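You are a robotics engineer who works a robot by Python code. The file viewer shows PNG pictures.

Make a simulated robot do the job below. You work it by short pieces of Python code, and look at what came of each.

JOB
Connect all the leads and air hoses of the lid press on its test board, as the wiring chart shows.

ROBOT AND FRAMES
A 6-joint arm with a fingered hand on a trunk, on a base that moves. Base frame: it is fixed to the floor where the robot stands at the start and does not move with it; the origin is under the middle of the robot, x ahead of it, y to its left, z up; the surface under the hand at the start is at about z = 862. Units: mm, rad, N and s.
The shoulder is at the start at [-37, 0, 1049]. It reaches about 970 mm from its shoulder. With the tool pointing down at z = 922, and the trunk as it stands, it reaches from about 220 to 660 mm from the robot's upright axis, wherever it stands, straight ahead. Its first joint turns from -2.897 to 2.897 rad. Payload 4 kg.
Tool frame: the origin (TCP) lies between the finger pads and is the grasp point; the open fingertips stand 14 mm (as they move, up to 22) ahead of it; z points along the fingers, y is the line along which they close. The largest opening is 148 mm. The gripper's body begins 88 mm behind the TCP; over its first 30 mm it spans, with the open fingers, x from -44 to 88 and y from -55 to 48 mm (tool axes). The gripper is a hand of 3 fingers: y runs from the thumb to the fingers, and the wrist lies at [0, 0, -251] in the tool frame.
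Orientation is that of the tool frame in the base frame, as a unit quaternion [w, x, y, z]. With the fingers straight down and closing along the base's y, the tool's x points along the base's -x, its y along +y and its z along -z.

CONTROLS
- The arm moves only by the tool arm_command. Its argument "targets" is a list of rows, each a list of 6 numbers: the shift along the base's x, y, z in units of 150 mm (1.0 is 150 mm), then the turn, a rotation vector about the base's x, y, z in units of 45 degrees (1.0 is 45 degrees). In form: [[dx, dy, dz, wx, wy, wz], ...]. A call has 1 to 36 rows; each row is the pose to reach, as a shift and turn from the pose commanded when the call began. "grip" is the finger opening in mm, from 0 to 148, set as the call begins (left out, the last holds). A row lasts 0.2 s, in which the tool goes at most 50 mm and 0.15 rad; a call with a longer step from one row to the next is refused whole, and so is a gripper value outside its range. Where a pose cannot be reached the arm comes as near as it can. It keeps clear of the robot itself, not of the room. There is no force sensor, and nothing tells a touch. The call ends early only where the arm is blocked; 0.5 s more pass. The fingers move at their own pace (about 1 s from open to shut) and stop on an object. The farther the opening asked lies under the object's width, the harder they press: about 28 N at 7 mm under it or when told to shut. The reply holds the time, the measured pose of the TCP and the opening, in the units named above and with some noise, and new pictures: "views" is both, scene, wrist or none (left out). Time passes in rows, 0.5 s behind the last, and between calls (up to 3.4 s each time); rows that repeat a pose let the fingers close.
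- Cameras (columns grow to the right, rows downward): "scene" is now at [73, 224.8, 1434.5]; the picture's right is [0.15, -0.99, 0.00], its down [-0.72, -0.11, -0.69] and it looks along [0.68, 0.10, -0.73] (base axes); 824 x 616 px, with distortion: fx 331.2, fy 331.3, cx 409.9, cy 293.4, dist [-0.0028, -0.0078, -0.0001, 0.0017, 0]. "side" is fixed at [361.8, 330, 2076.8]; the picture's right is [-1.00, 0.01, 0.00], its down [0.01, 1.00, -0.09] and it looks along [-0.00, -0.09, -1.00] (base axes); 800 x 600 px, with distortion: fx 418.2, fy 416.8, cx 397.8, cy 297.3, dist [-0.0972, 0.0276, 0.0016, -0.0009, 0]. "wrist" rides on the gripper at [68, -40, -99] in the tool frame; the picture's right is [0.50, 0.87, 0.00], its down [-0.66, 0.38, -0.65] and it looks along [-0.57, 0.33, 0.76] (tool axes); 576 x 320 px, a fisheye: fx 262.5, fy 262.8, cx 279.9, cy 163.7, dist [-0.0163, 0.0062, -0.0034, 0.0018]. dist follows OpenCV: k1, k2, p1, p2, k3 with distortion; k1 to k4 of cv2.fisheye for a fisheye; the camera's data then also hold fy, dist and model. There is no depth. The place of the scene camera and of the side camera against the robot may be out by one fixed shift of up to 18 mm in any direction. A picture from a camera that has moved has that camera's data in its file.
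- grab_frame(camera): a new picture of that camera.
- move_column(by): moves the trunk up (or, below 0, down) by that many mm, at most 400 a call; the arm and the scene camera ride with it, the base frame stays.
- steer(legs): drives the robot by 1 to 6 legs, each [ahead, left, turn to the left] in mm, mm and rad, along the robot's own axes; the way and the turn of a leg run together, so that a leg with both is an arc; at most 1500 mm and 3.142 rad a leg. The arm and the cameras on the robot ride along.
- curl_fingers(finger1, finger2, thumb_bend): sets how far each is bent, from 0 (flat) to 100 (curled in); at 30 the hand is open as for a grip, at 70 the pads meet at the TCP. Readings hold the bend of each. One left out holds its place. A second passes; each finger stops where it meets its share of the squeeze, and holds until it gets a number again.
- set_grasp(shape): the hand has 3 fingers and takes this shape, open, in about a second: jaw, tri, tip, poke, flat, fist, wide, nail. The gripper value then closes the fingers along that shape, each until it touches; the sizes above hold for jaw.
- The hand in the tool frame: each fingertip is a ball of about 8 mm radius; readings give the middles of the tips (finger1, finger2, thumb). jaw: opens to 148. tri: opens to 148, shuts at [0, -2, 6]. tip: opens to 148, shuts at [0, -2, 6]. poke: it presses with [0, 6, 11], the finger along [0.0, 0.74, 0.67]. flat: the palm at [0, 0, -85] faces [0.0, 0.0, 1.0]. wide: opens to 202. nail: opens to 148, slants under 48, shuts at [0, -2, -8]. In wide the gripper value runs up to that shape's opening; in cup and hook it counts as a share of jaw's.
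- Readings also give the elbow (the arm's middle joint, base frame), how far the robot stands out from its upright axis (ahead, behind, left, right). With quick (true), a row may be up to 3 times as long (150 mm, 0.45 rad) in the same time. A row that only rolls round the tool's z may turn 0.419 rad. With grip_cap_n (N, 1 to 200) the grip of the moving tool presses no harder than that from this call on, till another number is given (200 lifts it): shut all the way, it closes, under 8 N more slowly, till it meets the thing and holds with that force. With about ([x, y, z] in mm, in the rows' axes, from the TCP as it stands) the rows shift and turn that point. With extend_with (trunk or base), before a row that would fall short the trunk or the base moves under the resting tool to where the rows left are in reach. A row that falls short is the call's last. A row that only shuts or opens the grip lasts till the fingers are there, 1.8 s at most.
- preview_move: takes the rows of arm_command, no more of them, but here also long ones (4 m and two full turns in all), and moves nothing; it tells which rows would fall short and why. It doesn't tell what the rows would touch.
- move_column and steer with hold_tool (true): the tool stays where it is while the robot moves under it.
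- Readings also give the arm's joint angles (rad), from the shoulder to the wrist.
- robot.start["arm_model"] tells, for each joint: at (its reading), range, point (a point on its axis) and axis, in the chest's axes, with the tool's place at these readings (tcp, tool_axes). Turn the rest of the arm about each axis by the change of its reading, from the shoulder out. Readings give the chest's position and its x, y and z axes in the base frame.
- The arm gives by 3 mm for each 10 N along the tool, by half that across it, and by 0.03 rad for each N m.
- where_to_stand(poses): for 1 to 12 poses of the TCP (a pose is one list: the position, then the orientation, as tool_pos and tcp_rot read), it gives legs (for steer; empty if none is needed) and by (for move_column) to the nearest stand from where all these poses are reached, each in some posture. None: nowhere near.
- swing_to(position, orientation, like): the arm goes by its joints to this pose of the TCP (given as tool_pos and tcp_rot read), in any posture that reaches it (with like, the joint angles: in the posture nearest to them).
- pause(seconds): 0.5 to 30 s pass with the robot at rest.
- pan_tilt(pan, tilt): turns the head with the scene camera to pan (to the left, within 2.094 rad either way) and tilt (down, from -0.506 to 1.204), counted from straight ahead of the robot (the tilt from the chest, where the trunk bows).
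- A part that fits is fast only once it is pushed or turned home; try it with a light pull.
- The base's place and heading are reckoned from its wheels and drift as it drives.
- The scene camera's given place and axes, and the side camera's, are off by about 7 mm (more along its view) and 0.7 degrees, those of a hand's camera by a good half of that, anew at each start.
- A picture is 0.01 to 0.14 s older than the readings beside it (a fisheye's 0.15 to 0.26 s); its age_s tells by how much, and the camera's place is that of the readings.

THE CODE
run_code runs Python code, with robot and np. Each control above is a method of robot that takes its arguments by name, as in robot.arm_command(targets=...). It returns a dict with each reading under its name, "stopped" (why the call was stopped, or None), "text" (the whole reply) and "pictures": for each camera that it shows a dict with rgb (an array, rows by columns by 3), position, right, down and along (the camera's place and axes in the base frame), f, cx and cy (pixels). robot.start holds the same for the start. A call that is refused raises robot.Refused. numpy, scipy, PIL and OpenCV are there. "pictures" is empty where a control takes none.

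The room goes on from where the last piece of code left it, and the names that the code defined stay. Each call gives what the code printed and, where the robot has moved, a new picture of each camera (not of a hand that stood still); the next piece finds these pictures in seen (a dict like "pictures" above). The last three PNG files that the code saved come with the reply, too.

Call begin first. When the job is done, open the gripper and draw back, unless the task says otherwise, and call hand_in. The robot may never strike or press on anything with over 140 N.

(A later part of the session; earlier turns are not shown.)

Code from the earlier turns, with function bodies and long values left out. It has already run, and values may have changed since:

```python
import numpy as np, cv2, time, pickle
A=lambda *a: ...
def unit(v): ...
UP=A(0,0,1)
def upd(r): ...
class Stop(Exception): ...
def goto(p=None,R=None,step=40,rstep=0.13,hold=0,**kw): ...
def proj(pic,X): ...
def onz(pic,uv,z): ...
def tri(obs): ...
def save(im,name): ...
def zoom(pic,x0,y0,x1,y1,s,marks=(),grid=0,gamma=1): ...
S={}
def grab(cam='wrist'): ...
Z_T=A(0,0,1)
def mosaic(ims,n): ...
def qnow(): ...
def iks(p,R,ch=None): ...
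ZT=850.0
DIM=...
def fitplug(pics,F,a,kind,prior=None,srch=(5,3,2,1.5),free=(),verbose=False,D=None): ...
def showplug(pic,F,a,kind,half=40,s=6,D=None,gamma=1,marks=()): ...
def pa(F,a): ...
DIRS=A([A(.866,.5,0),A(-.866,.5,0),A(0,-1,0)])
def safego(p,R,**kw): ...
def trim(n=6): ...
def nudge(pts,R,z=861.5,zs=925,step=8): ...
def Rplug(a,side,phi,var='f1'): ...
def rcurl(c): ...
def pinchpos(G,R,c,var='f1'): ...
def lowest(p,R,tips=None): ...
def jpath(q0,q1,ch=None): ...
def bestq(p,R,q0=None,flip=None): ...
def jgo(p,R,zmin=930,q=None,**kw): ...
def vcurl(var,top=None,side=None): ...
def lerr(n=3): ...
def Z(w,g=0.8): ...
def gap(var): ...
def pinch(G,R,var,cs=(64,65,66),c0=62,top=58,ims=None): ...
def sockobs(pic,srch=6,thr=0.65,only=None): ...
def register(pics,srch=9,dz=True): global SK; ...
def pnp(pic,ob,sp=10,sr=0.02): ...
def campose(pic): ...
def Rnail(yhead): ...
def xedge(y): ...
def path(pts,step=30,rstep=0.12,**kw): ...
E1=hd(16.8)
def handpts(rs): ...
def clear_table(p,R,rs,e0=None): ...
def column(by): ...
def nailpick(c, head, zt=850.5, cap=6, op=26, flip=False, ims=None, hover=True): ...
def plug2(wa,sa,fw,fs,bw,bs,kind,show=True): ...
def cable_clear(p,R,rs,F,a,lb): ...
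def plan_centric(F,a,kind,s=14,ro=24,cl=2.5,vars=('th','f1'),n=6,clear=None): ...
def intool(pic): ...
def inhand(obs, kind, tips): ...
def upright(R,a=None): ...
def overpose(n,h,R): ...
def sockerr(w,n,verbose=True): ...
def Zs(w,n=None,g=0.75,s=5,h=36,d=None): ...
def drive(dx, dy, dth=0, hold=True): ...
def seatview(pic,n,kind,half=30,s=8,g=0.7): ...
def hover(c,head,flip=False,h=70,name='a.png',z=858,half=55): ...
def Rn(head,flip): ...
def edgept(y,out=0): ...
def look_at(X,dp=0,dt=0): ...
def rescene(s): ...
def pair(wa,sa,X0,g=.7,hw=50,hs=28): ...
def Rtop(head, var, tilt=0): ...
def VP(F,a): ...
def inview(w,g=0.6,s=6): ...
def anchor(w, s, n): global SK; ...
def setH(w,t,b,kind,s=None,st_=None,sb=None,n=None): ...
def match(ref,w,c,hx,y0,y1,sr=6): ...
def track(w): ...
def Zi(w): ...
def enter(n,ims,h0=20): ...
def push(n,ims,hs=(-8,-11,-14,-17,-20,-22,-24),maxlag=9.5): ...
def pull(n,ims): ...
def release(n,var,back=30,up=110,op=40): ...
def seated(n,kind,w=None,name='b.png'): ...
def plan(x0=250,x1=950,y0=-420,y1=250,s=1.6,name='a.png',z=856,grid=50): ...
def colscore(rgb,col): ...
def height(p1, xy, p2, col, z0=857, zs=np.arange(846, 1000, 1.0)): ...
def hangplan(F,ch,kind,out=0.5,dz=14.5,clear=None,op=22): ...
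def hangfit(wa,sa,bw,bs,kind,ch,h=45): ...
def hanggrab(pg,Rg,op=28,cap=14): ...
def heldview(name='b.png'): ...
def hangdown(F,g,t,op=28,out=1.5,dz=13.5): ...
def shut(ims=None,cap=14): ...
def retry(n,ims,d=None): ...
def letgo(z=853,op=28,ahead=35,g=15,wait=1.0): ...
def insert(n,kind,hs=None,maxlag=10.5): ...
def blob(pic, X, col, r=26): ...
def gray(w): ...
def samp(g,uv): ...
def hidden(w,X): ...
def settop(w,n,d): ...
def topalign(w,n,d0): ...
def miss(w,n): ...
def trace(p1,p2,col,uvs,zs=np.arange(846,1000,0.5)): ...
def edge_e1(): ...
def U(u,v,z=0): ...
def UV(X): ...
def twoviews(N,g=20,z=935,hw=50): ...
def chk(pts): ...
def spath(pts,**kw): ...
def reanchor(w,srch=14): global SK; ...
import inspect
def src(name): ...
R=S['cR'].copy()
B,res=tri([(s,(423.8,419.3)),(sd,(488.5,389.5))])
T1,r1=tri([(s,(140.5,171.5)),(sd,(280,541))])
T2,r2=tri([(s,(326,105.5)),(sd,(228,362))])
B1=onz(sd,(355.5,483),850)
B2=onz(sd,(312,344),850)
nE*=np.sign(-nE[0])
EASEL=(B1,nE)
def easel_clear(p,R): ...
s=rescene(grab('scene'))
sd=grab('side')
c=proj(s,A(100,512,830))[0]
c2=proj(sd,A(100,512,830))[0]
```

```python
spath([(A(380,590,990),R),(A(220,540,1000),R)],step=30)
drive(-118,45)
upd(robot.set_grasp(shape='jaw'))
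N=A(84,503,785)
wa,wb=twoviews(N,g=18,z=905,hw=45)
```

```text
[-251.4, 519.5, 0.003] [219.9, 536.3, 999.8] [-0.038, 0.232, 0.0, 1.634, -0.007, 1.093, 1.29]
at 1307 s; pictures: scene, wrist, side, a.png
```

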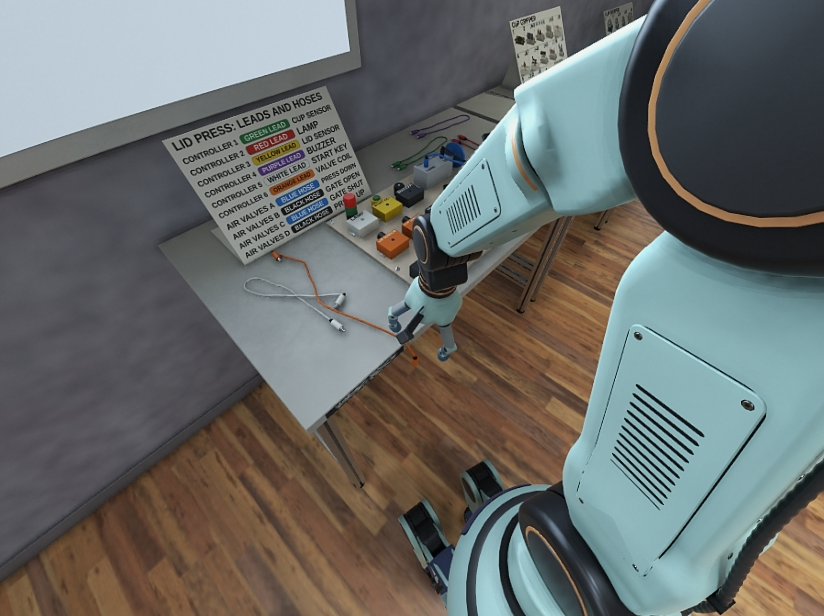

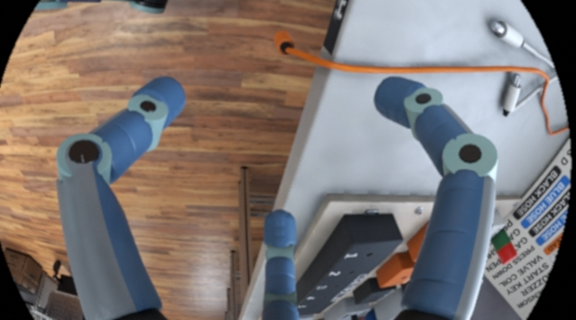

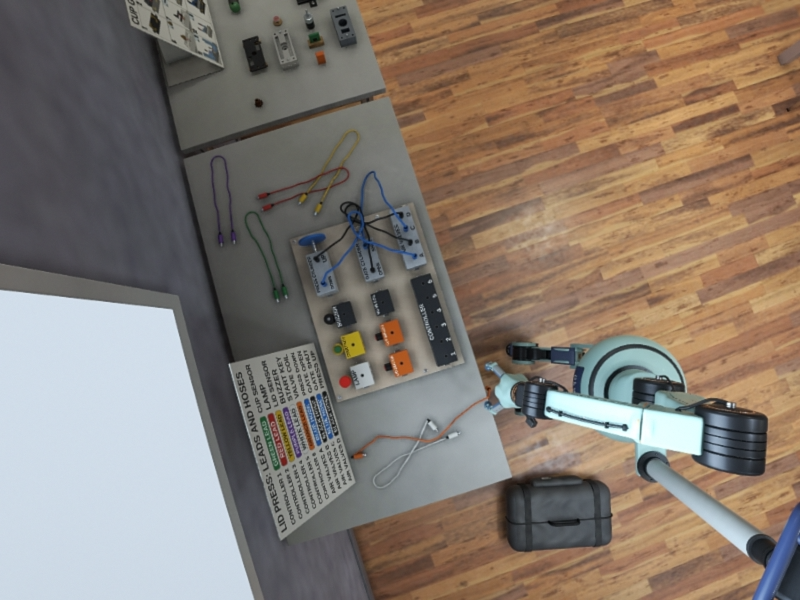

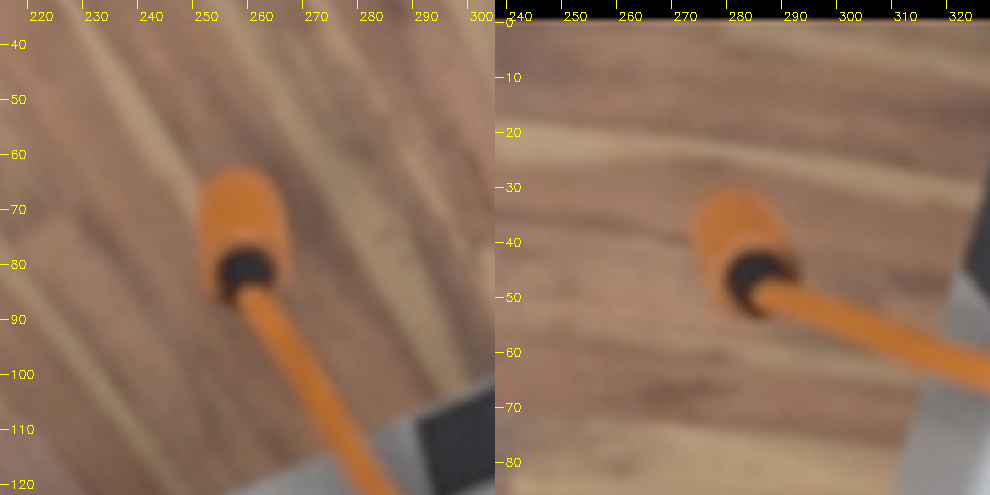

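```python
print(src('hangplan')[1]); print(src('clear_table')[1])
B,res=tri([(wa,(259.5,80.5)),(wb,(285,46))]); print(B,res,UV(B))
print(onz(wb,(320,61),852),onz(wa,(279,112),852))
```

```text
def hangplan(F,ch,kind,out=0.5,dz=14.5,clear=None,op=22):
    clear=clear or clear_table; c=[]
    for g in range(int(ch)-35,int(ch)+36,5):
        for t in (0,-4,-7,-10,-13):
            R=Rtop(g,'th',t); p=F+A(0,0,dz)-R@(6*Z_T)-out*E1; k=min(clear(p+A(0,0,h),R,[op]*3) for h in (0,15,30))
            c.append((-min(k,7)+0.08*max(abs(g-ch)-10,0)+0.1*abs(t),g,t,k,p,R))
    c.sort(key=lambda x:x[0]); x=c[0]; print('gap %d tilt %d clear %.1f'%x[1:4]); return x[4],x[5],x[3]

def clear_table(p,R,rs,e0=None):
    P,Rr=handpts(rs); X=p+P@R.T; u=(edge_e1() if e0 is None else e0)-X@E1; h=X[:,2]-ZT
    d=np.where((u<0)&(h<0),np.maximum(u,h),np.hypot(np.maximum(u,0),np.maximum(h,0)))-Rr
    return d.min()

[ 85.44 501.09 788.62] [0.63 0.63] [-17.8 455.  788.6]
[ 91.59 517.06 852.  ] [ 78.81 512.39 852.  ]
at 1307 s; pictures: none, as the robot has not moved
```

```python
F0=B-A(0,0,26)
F,a,_=fitplug([wa,wb],F0,-UP,'lead',prior=VP,srch=(4,3,2,1.5),verbose=True); print(pa(F,a),UV(F))
for t in (-10,-15,-20,-25):
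    print(t,[round(min(clear_table(F+A(0,0,13.5+h)-Rtop(g,'th',t)@(6*Z_T),Rtop(g,'th',t),[21.5]*3) for h in (0,15,30,45,60)),1) for g in (0,10,17,25,35,45)])
Rg=Rtop(22,'th',-18); pg=F+A(0,0,13.5)-Rg@(6*Z_T)
print(iks(pg,Rg), [round(clear_table(pg+Rg@(-h*Z_T),Rg,[27]*3),1) for h in (0,20,40,60,80,100)])
```

```text
cost 15.9 n 85 {}
F [ 84.66 501.8  766.09] heading -39.8 pitch -89.3 [-18.3 455.9 766.1]
-10 [np.float64(-19.3), np.float64(-12.8), np.float64(-8.2), np.float64(-13.8), np.float64(-20.1), np.float64(-25.6)]
-15 [np.float64(-15.1), np.float64(-8.5), np.float64(-3.9), np.float64(-9.5), np.float64(-16.0), np.float64(-21.8)]
-20 [np.float64(-10.9), np.float64(-5.3), np.float64(-2.0), np.float64(-6.0), np.float64(-11.8), np.float64(-17.9)]
-25 [np.float64(-8.1), np.float64(-3.5), np.float64(-0.8), np.float64(-4.1), np.float64(-8.8), np.float64(-14.0)]
[array([ 0.15,  0.32,  2.49, -1.02, -0.21,  0.51]), array([ 0.15,  0.32,  2.49,  2.13,  0.21, -2.64])] [np.float64(-7.3), np.float64(-1.2), np.float64(5.0), np.float64(11.8), np.float64(20.4), np.float64(35.5)]
at 1307 s; pictures: none, as the robot has not moved
```

```python
print(src('handpts')[1])
for t in (-15,-20,-24,-28):
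    Rg=Rtop(17,'th',t); pg=F+A(0,0,13.5)-Rg@(6*Z_T)
    print(t,[round(float(clear_table(pg+A(0,0,h),Rg,[20.5]*3)),1) for h in (0,5,10,15,20,30,40,50,60,70,80)], [np.round(q,2) for q in iks(pg,Rg)][:1])
save(zoom(wb,290,0,360,130,7,grid=10,gamma=0.8,marks=[proj(wb,edgept(y)+A(0,0,z))[0] for y in (470,490,510,530,550) for z in (850,825)]),'a.png')
```

```text
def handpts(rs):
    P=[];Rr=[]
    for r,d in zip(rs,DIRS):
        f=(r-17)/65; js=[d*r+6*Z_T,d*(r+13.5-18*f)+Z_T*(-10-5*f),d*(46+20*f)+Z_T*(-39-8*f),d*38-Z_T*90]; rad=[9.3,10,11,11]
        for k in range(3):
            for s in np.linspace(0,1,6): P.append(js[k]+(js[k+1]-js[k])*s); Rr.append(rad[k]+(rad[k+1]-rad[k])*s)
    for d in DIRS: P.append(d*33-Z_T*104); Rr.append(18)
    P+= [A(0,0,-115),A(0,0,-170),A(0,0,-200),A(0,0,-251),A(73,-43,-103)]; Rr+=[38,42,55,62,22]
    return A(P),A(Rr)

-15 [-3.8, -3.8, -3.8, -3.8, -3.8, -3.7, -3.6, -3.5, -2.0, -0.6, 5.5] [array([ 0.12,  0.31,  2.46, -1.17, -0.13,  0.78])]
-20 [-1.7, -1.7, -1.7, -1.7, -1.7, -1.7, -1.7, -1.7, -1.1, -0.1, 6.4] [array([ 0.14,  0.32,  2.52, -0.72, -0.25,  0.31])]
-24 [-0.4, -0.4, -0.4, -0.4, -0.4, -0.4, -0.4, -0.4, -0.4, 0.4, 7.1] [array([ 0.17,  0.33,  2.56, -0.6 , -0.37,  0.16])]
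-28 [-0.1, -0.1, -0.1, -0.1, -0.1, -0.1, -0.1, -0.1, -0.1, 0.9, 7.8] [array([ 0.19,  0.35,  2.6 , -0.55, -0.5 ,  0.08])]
at 1307 s; pictures: a.png
```

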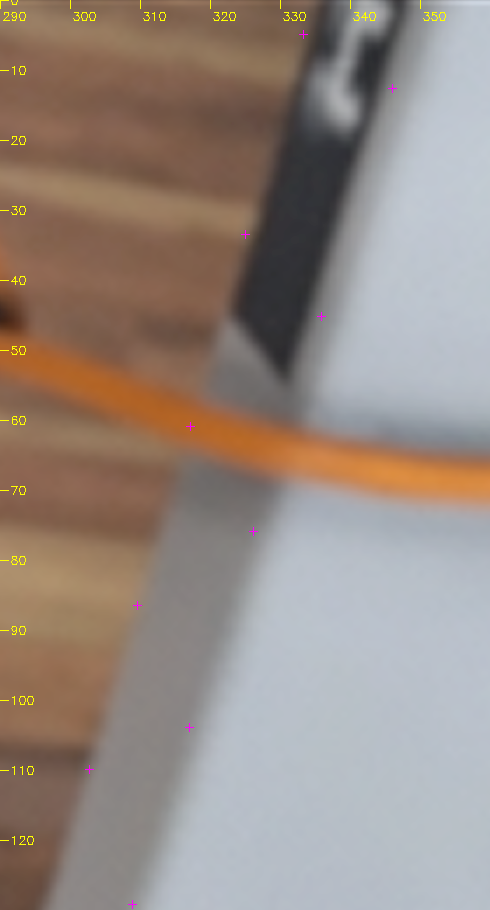

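```python
code='''
def clear_slab(p,R,rs,e0=None,th=26,back=12):
    P,Rr=handpts(rs); X=p+P@R.T; u=(edge_e1() if e0 is None else e0)-X@E1; h=np.abs(X[:,2]-(ZT-th/2))-th/2
    d=np.where((u<0)&(h<0),np.maximum(u,h),np.hypot(np.maximum(u,0),np.maximum(h,0)))-Rr
    d2=np.where(X[:,2]<ZT,u+back-Rr,99)
    return float(min(d.min(),d2.min()))
'''
open('lib18.py','w').write(code); exec(code)
for t in (-12,-15,-18,-20,-24,-28):
    Rg=Rtop(17,'th',t); pg=F+A(0,0,13.5)-Rg@(6*Z_T)
    print(t,[round(float(clear_slab(pg+A(0,0,h),Rg,[20.5]*3)),1) for h in (-3,0,5,10,15,20,30,40,50,60,70,80)])
```

```text
-12 [-6.4, -6.4, -6.4, -6.4, -6.4, -6.4, -5.6, -5.2, -4.5, -2.8, -0.9, 5.0]
-15 [-3.8, -3.8, -3.8, -3.8, -3.8, -3.8, -3.7, -3.6, -3.5, -2.0, -0.6, 5.5]
-18 [-1.2, -1.4, -1.6, -1.7, -1.9, -2.2, -2.4, -2.4, -2.4, -1.4, -0.3, 6.0]
-20 [0.5, 0.1, -0.3, -0.7, -0.9, -1.3, -1.7, -1.7, -1.7, -1.1, -0.1, 6.4]
-24 [3.5, 3.3, 2.4, 1.6, 0.8, 0.2, -0.3, -0.4, -0.4, -0.4, 0.4, 7.1]
-28 [6.6, 5.9, 5.0, 3.9, 2.7, 1.5, 0.7, -0.1, -0.1, -0.1, 0.9, 7.8]
at 1307 s; pictures: none, as the robot has not moved
```

```python
code='''
def hangover(F,g,t,op=28,dz=13.5,h=85,out=9):
    Rg=Rtop(g,'th',t); pg=F+A(0,0,dz)-Rg@(6*Z_T)
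    safego(pg+A(0,0,h)-out*E1,Rg,grip=op,step=20,hold=3); w=grab(); return w
def hangdown2(F,g,t,op=27,out=2,dz=13.5,far=8):
    Rg=Rtop(g,'th',t); pg=F+A(0,0,dz)-Rg@(6*Z_T)
    way=[(60,far),(40,far-1),(26,(far+out)/2),(12,out+1),(0,out)]
    ks=[clear_slab(pg+A(0,0,h)-o*E1,Rg,[op*0.5+7.5]*3) for h,o in way]; print('clear',np.round(ks,1))
    if min(ks)<1.5: raise Stop()
    safego(pg+A(0,0,way[0][0])-way[0][1]*E1,Rg,grip=op,step=10,hold=3); e=lerr(); ims=[Z(grab(),0.6)]
    for h,o in way[1:]:
        goto(pg-e+A(0,0,h)-o*E1,step=6,hold=1 if h==0 else 0)
        if h<=26: ims.append(Z(grab(),0.6))
    print('e',e,'down',S['p']-S['cp']-e); save(mosaic(ims,4),'b.png'); return ims
'''
open('lib18.py','a').write(code); exec(code)
wc=hangover(F,17,-22,op=40,h=80,out=9)
print(qnow())
F,a,D=fitplug([wa,wb,wc],F,-UP,'lead',prior=VP,srch=(5,3,2,1.5),verbose=True); print(pa(F,a),UV(F))
save(np.hstack([showplug(w_,F,a,'lead',half=30) for w_ in (wa,wb,wc)]),'a.png')
```

```text
path not ok True 0.00944137012795343 0.7718548215015069 [ 0.18  0.03  2.56  1.45  0.2  -1.87]
Traceback (most recent call last):
  File "code206", line 17, in <module>
    wc=hangover(F,17,-22,op=40,h=80,out=9)
  File "code16", line 11, in safego
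    if not ok or m<0.03 or dq>0.5: print('path not ok',ok,m,dq,qs[-1]); raise Stop()
                                                                        ^^^^^^^^^^^^
Stop
at 1307 s; pictures: none, as the robot has not moved
```

```python
print([(j['range']) for j in robot.start['arm_model']['joints']] if 'joints' in robot.start['arm_model'] else robot.start['arm_model'])
print(qnow())
Rg=Rtop(17,'th',-22); pg=F+A(0,0,13.5)-Rg@(6*Z_T)
for d in [(0,0),(-100,0),(-200,0),(-250,0),(0,-150),(-100,-200)]:
    print(d,[np.round(sorted(iks(pg+A(-d[0],-d[1],h),Rg),key=lambda q:abs(q[3]))[0],2) for h in (0,40,80)])
```

```text
{'at': [-0.08744, -0.18466, 0.0, 1.76016, -0.01588, 1.38684, -1.48178], 'range': [[-2.86234, 2.86234], [-1.46608, 2.05949], [0.0, 0.0], [0.03491, 2.56563], [-2.86234, 2.86234], [-2.00713, 2.00713], [-3.00197, 3.00197]], 'point': [[30.0, 0.0, -167.5], [30.0, 0.0, 0.0], [9.5, -1.8, 110.4], [-1.3, -2.7, 375.0], [109.1, 6.9, 412.5], [343.2, 27.5, 411.4], [355.7, 27.5, 342.6]], 'axis': [[0.0, 0.0, -1.0], [-0.0874, 0.9962, 0.0], [0.0, 0.0, 0.0], [-0.0874, 0.9962, 0.0], [0.9962, 0.0874, -0.0047], [-0.0874, 0.996, -0.0159], [0.179, 0.0, -0.9838]], 'slides': [False, False, False, False, False, False, False], 'tcp': [388.1, 27.5, 164.8], 'tool_axes': [[-0.9838, 0.0001, -0.179], [0.0001, 1.0, 0.0], [0.179, 0.0, -0.9838]]}
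[ 0.12  0.    2.33  0.06  0.52 -0.12]
(0, 0) [array([ 0.16,  0.32,  2.54, -0.65, -0.31,  0.22]), array([ 0.16,  0.18,  2.54, -1.04, -0.22,  0.62]), array([ 0.16,  0.05,  2.53,  1.4 ,  0.19, -1.81])]
(-100, 0) [array([ 0.12,  0.42,  2.23, -1.31, -0.17,  0.94]), array([ 0.12,  0.32,  2.23,  1.25,  0.18, -1.62]), array([ 0.12,  0.22,  2.22,  0.81,  0.24, -1.17])]
(-200, 0) [array([ 0.1 ,  0.56,  1.89,  0.78,  0.22, -1.12]), array([ 0.1 ,  0.47,  1.89,  0.59,  0.29, -0.92]), array([ 0.1 ,  0.4 ,  1.88,  0.46,  0.36, -0.79])]
(-250, 0) [array([ 0.09,  0.64,  1.69,  0.52,  0.31, -0.85]), array([ 0.09,  0.57,  1.69,  0.43,  0.37, -0.75]), array([ 0.09,  0.5 ,  1.68,  0.36,  0.45, -0.68])]
(0, -150) [array([-0.36,  0.34,  2.49,  0.32, -0.26, -0.28]), array([-0.36,  0.21,  2.49,  0.63, -0.14, -0.59]), array([-0.37,  0.09,  2.48, -1.33,  0.09,  1.38])]
(-100, -200) [array([-0.38,  0.47,  2.13,  1.43, -0.1 , -1.37]), array([-0.39,  0.37,  2.14, -0.89,  0.13,  0.95]), array([-0.4 ,  0.28,  2.13, -0.52,  0.21,  0.58])]
at 1307 s; pictures: none, as the robot has not moved
```

```python
Fold=F.copy()
drive(-235,0)
safego(A(60,505,915),Rtop(45,'th',-15),hold=3,grip=80); wa=grab()
wc=hangover(F,17,-22,op=60,h=85,out=12)
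print(qnow())
ims=[]
for w_ in (wa,wc):
    c=proj(w_,F+A(0,0,26))[0]; x,y=int(c[0]),int(c[1]); ims.append(zoom(w_,x-45,y-45,x+45,y+45,5.5,grid=10,gamma=0.7))
save(np.hstack(ims),'a.png')
```

```text
[-485.0, 515.8, 0.0] [78.0, 477.2, 903.4] [0.07, 0.503, 0.0, 1.477, 0.021, 0.86, -0.038]
[ 0.09  0.43  1.78  0.4   0.41 -0.73]
at 1315 s; pictures: scene, wrist, side, a.png
```

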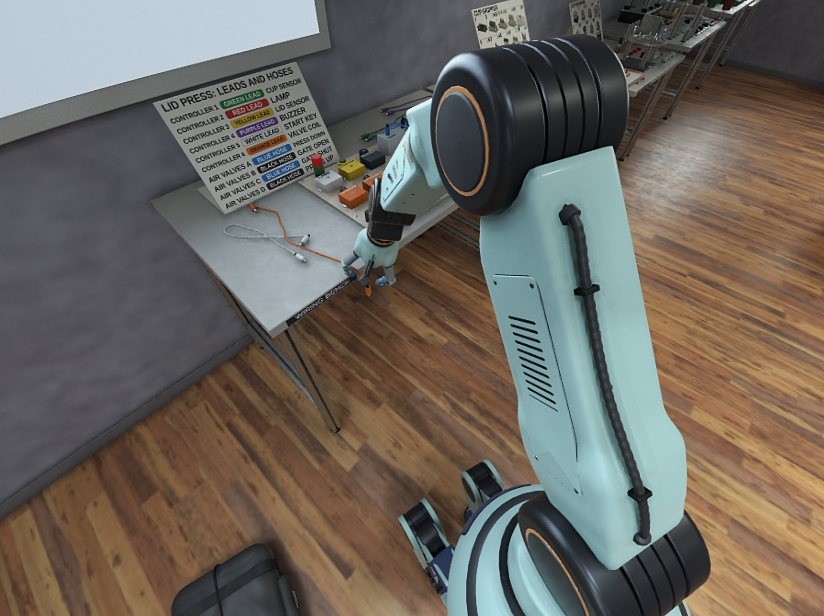

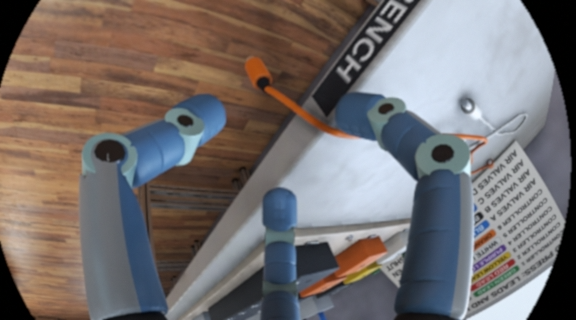

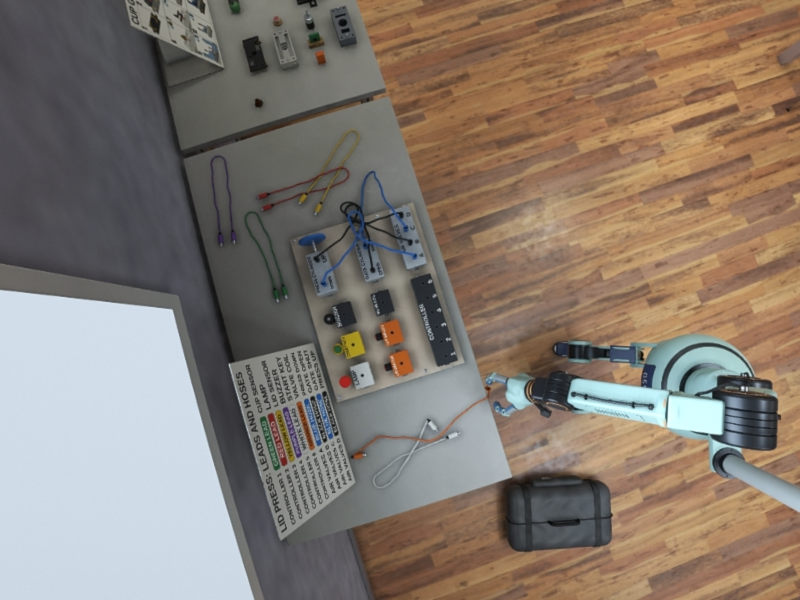

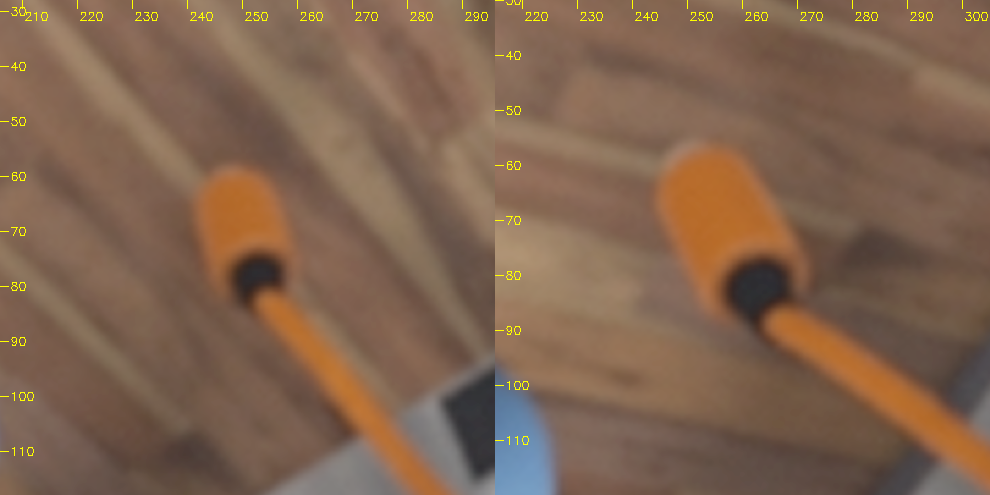

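```python
B,res=tri([(wa,(252,76.7)),(wc,(262,81.3))]); print(B,res)
sa=grab('scene')
F,a,D=fitplug([wa,wc],B-A(0,0,26),-UP,'lead',prior=VP,srch=(4,3,2,1.5),verbose=True); print(pa(F,a),UV(F),F-Fold)
save(np.hstack([showplug(w_,F,a,'lead',half=30,s=7) for w_ in (wa,wc)]+[cv2.resize(zoom(wc,250,0,390,160,4,grid=20,gamma=0.8,marks=[proj(wc,edgept(y)+A(0,0,z))[0] for y in (450,470,490,510,530,550,570) for z in (850,825)]),(368,420))]),'a.png')
```

```text
[ 83.2  501.34 800.48] [0.37 0.37]
cost 19.0 n 89 {}
F [ 85.18 500.99 773.06] heading -23.0 pitch -87.7 [-18.1 455.  773.1] [ 0.53 -0.81  6.96]
at 1315 s; pictures: a.png
```

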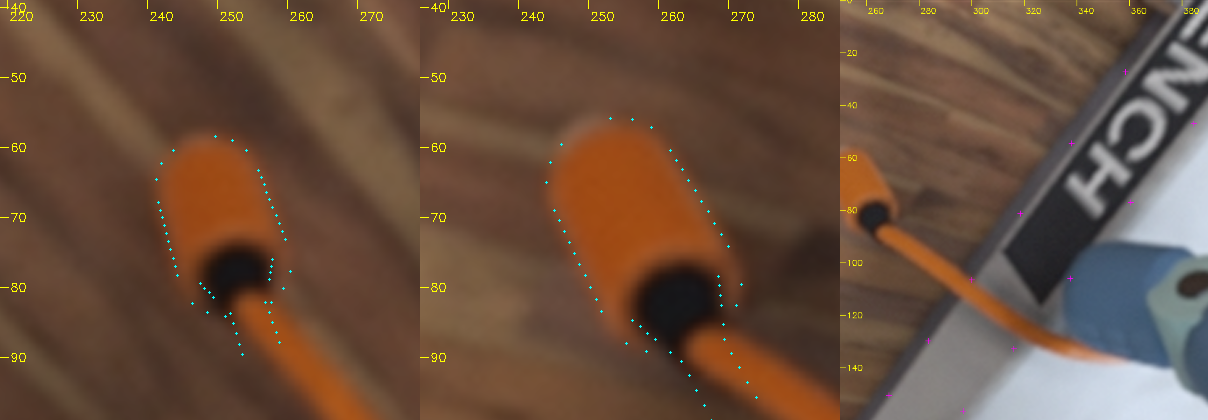

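```python
sa=rescene(grab('scene'))
Rg=Rtop(17,'th',-22); pg=F+A(0,0,13.5)-Rg@(6*Z_T)
safego(pg+A(0,0,20)-45*E1,Rg,grip=70,step=15,hold=3); wd=grab()
F2,a2,D=fitplug([wa,wc,wd],F,-UP,'lead',prior=VP,srch=(6,4,3,2,1.5),verbose=True); print(pa(F2,a2),UV(F2))
save(np.hstack([showplug(wd,F2,a2,'lead',half=40,s=7),showplug(sa,F2,a2,'lead',half=20,s=14)]),'a.png')
```

```text
cost 34.3 n 133 {}
F [ 85.55 500.73 770.62] heading -102.5 pitch -89.3 [-17.8 454.6 770.6]
at 1317 s; pictures: scene, wrist, side, a.png
```

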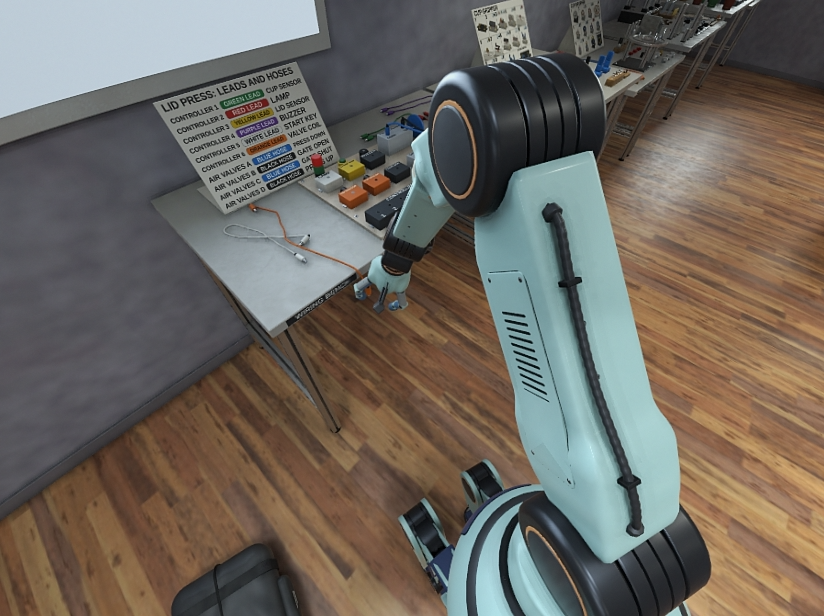

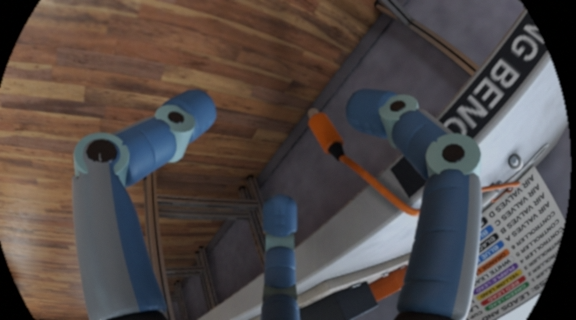

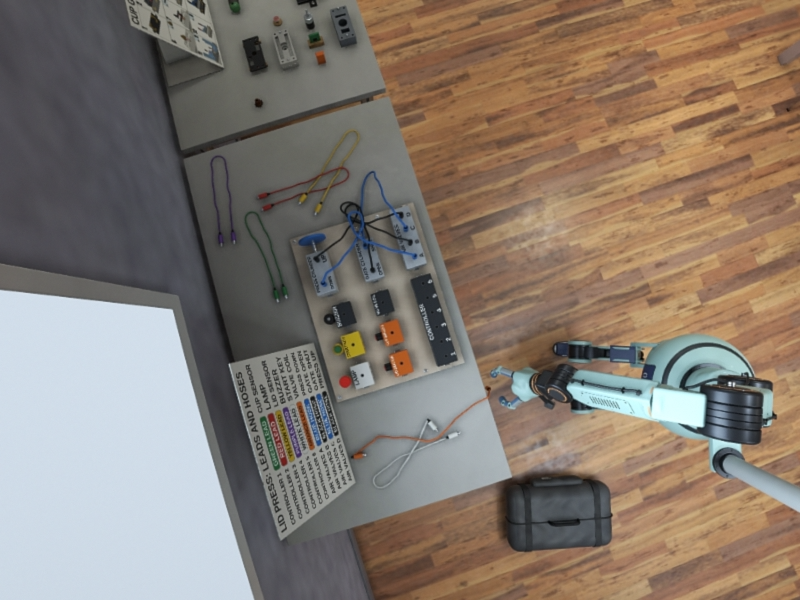

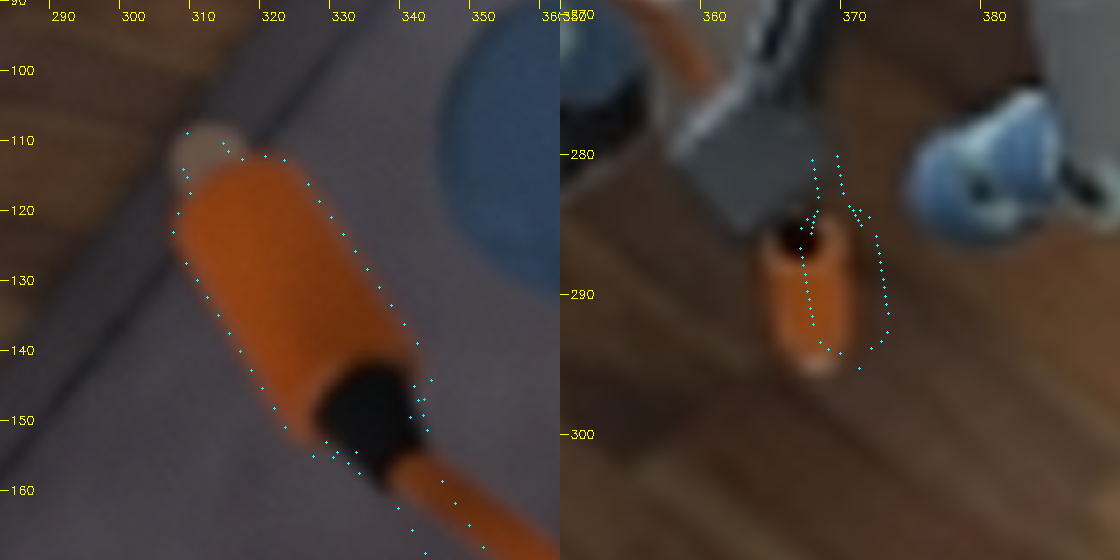

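```python
safego(pg+A(0,0,-12)-60*E1,Rg,grip=100,step=15,hold=3); we=grab()
D0=dict(DIM['lead']); D0['rp']=3.5
F3,a3,D=fitplug([wc,wd,we],F2,-UP,'lead',prior=VP,srch=(4,3,2,1.5,1.5),verbose=True,free=('rp','lp','lb','rb'),D=D0); print(pa(F3,a3),UV(F3))
save(np.hstack([showplug(w_,F3,a3,'lead',half=40,s=7,D=D,gamma=0.7) for w_ in (wd,we)]),'a.png')
```

```text
cost 48.7 n 146 {'rp': np.float64(3.79), 'lp': np.float64(13.58), 'lb': np.float64(23.88), 'rb': np.float64(6.85)}
F [ 84.27 501.31 771.79] heading -29.2 pitch -88.4 [-18.8 455.6 771.8]
at 1318 s; pictures: scene, wrist, side, a.png
```

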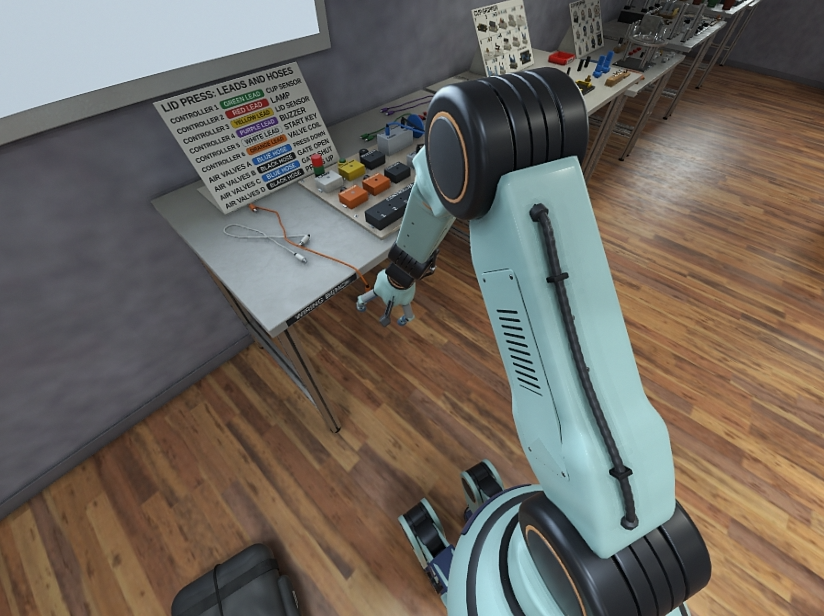

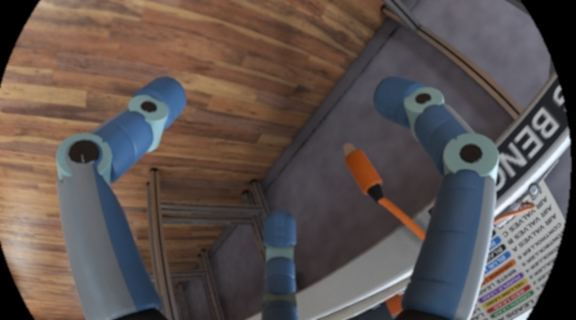

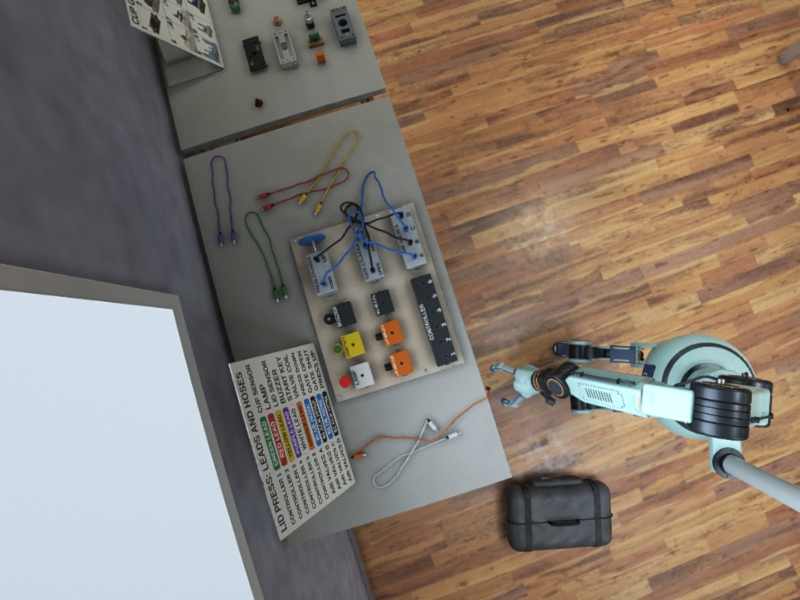

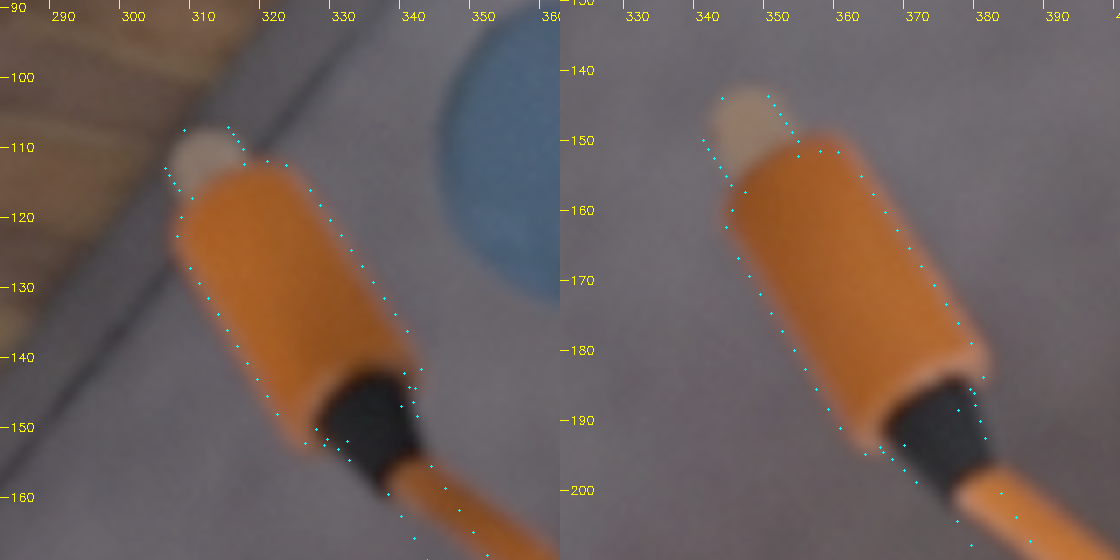

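```python
ims=[]
D0=dict(DIM['lead']); D0.update(rp=3.8,lp=13)
for w_ in (wd,we):
    F4,a4,D=fitplug([w_],F2,-UP,'lead',prior=lambda F_,a_:(a_+UP)/0.01,srch=(4,3,2,1.5,1.5),verbose=True,free=('rp','lp','lb'),D=D0); print(pa(F4,a4),UV(F4))
    ims.append(showplug(w_,F4,a4,'lead',half=35,s=9,D=D,gamma=0.7))
save(np.hstack(ims),'a.png')
print(src('inhand')[1]); print(src('miss')[1]); print(src('overpose')[1]); print(src('track')[1])
```

```text
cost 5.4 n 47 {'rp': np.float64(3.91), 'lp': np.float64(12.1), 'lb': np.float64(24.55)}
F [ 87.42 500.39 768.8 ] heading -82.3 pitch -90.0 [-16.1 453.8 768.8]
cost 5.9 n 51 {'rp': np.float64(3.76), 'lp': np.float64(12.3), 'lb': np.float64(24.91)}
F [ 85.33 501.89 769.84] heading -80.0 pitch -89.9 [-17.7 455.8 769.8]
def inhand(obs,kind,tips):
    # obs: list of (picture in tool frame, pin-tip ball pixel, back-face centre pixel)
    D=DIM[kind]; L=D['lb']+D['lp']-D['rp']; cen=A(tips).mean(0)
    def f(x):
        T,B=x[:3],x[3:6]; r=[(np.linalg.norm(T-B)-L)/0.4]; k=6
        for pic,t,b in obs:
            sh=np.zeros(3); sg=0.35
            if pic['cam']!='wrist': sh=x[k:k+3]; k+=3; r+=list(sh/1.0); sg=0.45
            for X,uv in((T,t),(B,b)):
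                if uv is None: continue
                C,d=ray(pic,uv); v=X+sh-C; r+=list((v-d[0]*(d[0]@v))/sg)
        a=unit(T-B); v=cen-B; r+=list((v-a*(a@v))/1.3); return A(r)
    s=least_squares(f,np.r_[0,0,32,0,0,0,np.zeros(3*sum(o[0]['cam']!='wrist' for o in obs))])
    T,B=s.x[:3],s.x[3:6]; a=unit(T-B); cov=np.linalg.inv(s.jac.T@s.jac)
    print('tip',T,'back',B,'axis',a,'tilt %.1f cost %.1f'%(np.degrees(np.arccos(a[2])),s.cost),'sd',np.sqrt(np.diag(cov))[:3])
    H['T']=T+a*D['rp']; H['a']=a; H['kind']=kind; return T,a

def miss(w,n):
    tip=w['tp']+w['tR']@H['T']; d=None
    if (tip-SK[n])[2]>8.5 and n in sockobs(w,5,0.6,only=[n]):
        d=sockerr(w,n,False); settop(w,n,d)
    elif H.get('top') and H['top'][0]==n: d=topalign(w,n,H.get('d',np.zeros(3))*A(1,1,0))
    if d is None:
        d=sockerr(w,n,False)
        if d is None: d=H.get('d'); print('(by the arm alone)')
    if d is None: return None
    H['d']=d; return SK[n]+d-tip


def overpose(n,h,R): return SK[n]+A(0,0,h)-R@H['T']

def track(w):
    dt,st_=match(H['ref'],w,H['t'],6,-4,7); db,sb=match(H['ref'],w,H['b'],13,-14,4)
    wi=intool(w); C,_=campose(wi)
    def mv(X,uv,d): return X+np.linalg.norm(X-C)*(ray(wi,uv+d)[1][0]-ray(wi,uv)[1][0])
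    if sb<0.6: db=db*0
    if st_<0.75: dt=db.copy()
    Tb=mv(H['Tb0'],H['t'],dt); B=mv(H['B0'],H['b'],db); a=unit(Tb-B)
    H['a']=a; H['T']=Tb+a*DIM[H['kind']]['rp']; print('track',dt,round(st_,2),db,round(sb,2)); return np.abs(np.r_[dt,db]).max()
at 1318 s; pictures: a.png
```

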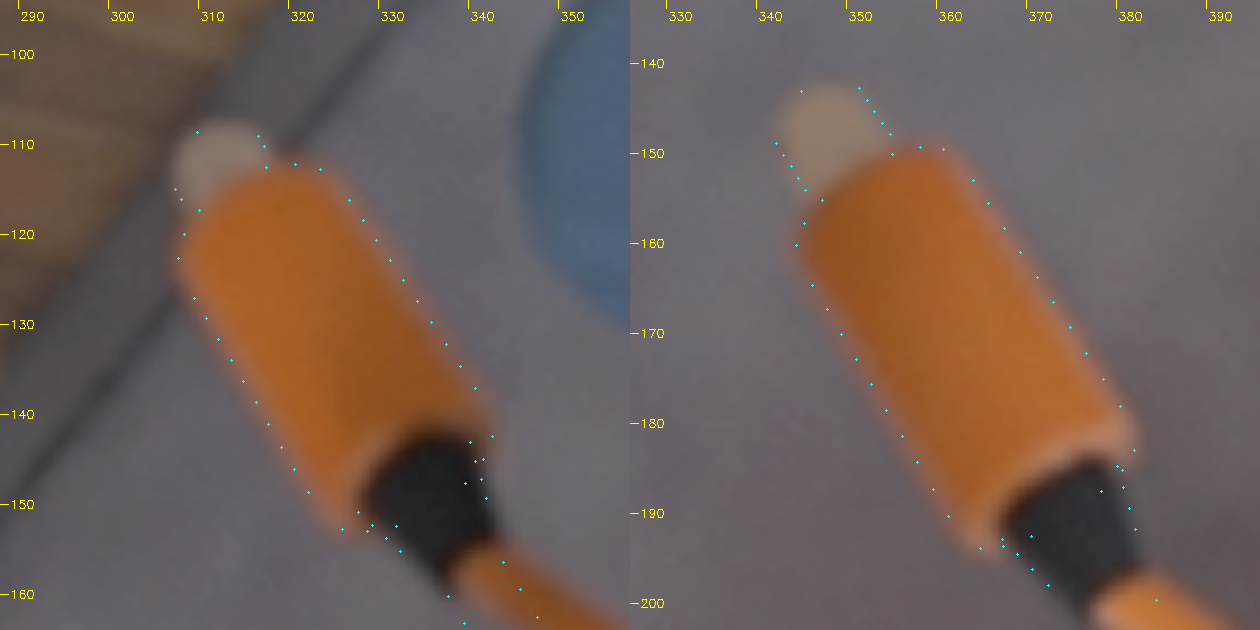

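```python
DIM['lead'].update(rb=7,lb=25,rp=3.8,lp=12,lc=7.5,r1=4.7,r2=3)
F=A(85.6,500.9,770)
Rg=Rtop(17,'th',-22); pg=F+A(0,0,13.5)-Rg@(6*Z_T)
safego(pg+A(0,0,55)-45*E1,Rg,grip=27,step=20,hold=2)
ims=hangdown2(F,17,-22,op=27,out=2,dz=13.5,far=8)
w=grab(); F4,a4,D=fitplug([w],F,-UP,'lead',prior=lambda F_,a_:np.r_[VP(F_,a_),(F_[2]-F[2])/1.5],srch=(5,3,2,1.5),verbose=True); print(pa(F4,a4),'tool',S['R'].T@(F4+A(0,0,13.5)-S['p']))
save(showplug(w,F4,a4,'lead',half=60,s=6,gamma=0.7),'a.png')
```

```text
clear [6.5 5.2 3.2 2.  2.4]
e [-0.03 -0.46  0.5 ] down [ 0.66  0.14 -0.76]
cost 8.2 n 35 {}
F [ 89.17 500.33 770.25] heading 15.2 pitch -88.0 tool [-1.54  4.64  6.76]
at 1327 s; pictures: scene, wrist, side, b.png, a.png
```

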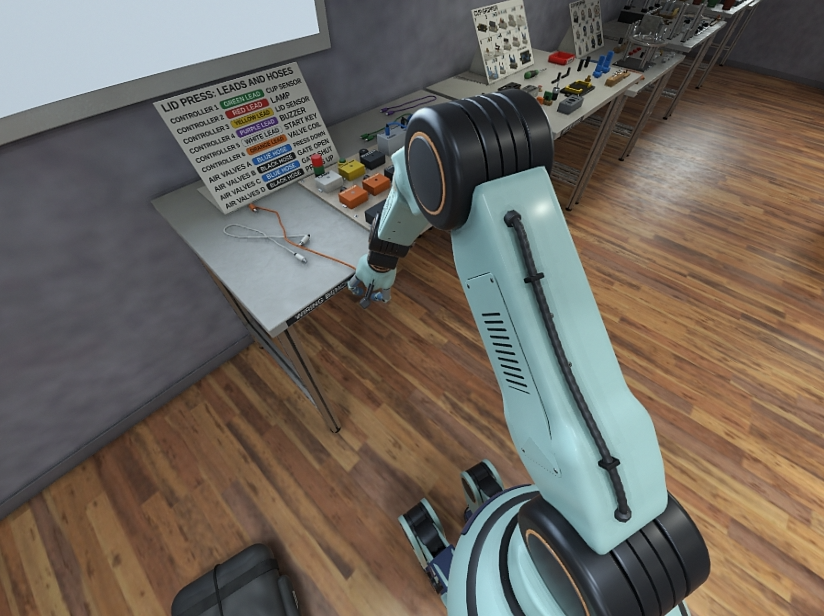

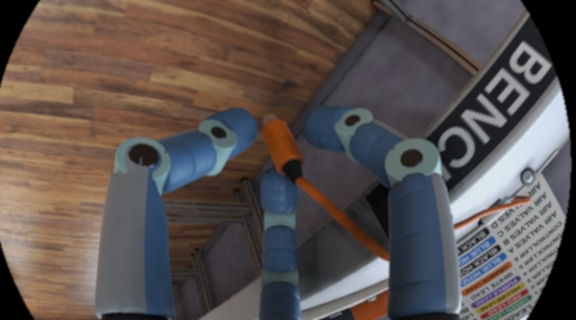

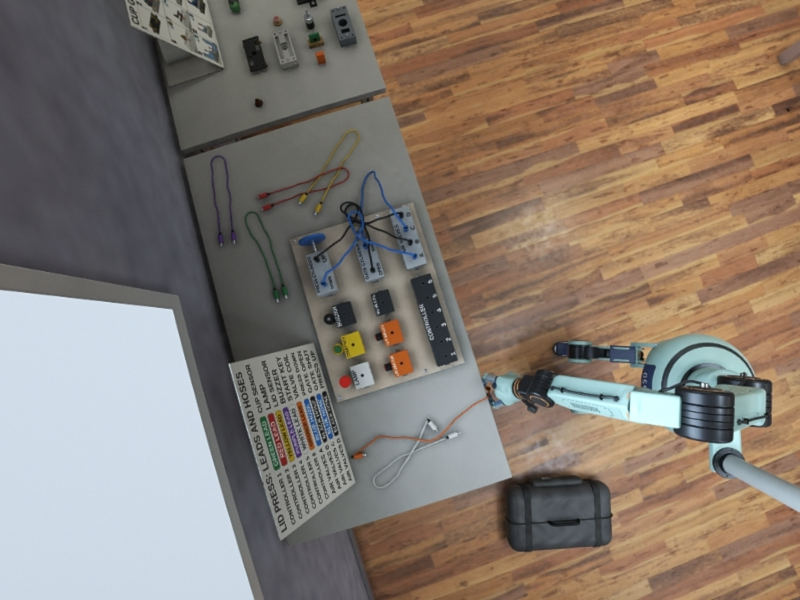

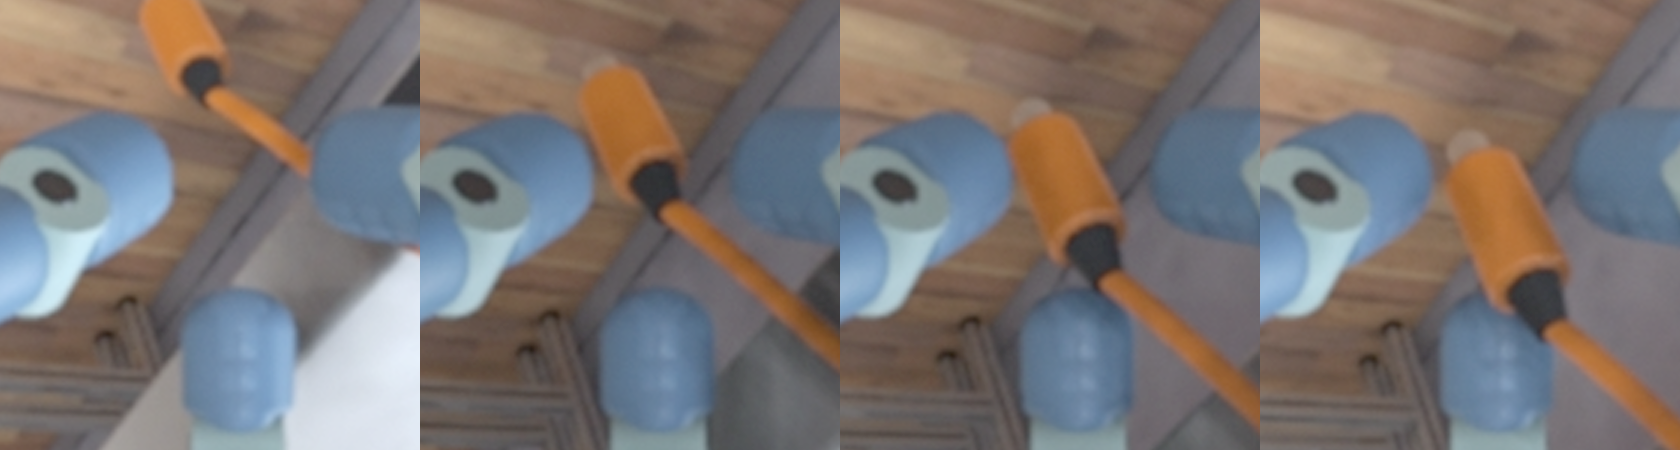

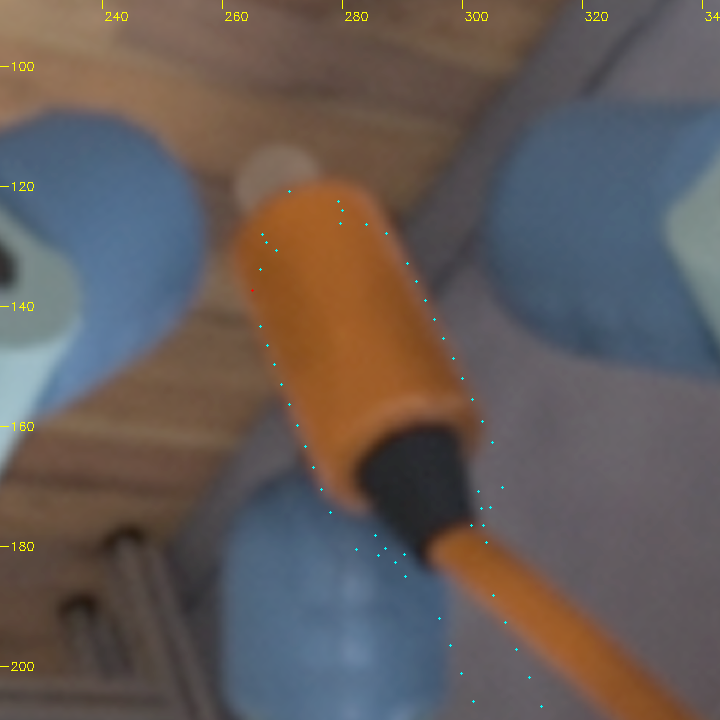

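```python
ims=[]
for z0 in (794,797):
    B=onz(w,(291,165),z0)
    F4,a4,D=fitplug([w],B-A(0,0,25),-UP,'lead',prior=lambda F_,a_:(a_+UP)/0.02,srch=(4,3,2,1.5),verbose=True); print(pa(F4,a4),'tool',S['R'].T@(F4+A(0,0,13.5)-S['p']))
save(showplug(w,F4,a4,'lead',half=60,s=6,gamma=0.7),'a.png')
```

```text
cost 5.7 n 42 {}
F [ 86.74 501.12 766.78] heading 149.6 pitch -89.4 tool [-0.07  1.4   9.21]
cost 6.3 n 40 {}
F [ 86.96 501.04 766.57] heading 144.5 pitch -89.5 tool [-0.21  1.5   9.47]
at 1327 s; pictures: a.png
```

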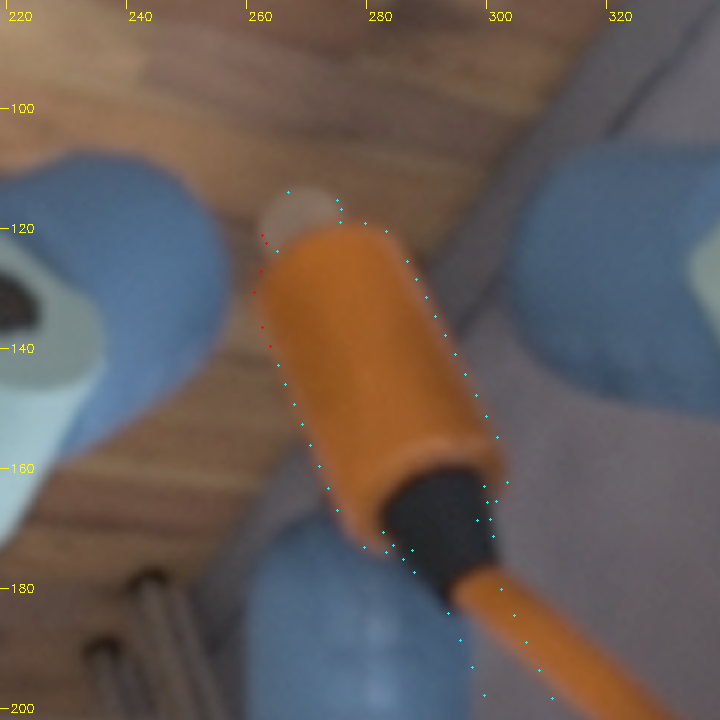

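```python
goto(S['cp']+S['cR']@A(0,0,3.0),step=3,hold=1)
r_=shut([Z(grab(),0.6)]); print(r_,S['p']-S['cp'])
```

```text
r [13.32 12.3  11.8 ] z [5.6 6.1 6.3] bend [67.0, 67.0, 67.0] world z [783.39 782.85 776.06]
r [13.42 12.07 10.8 ] z [4.7 5.2 4.7] bend [67.0, 68.0, 67.0] world z [784.04 783.83 777.92]
12.094999999999999 [-0.84 -0.86  0.52]
at 1331 s; pictures: scene, wrist, side, b.png
```

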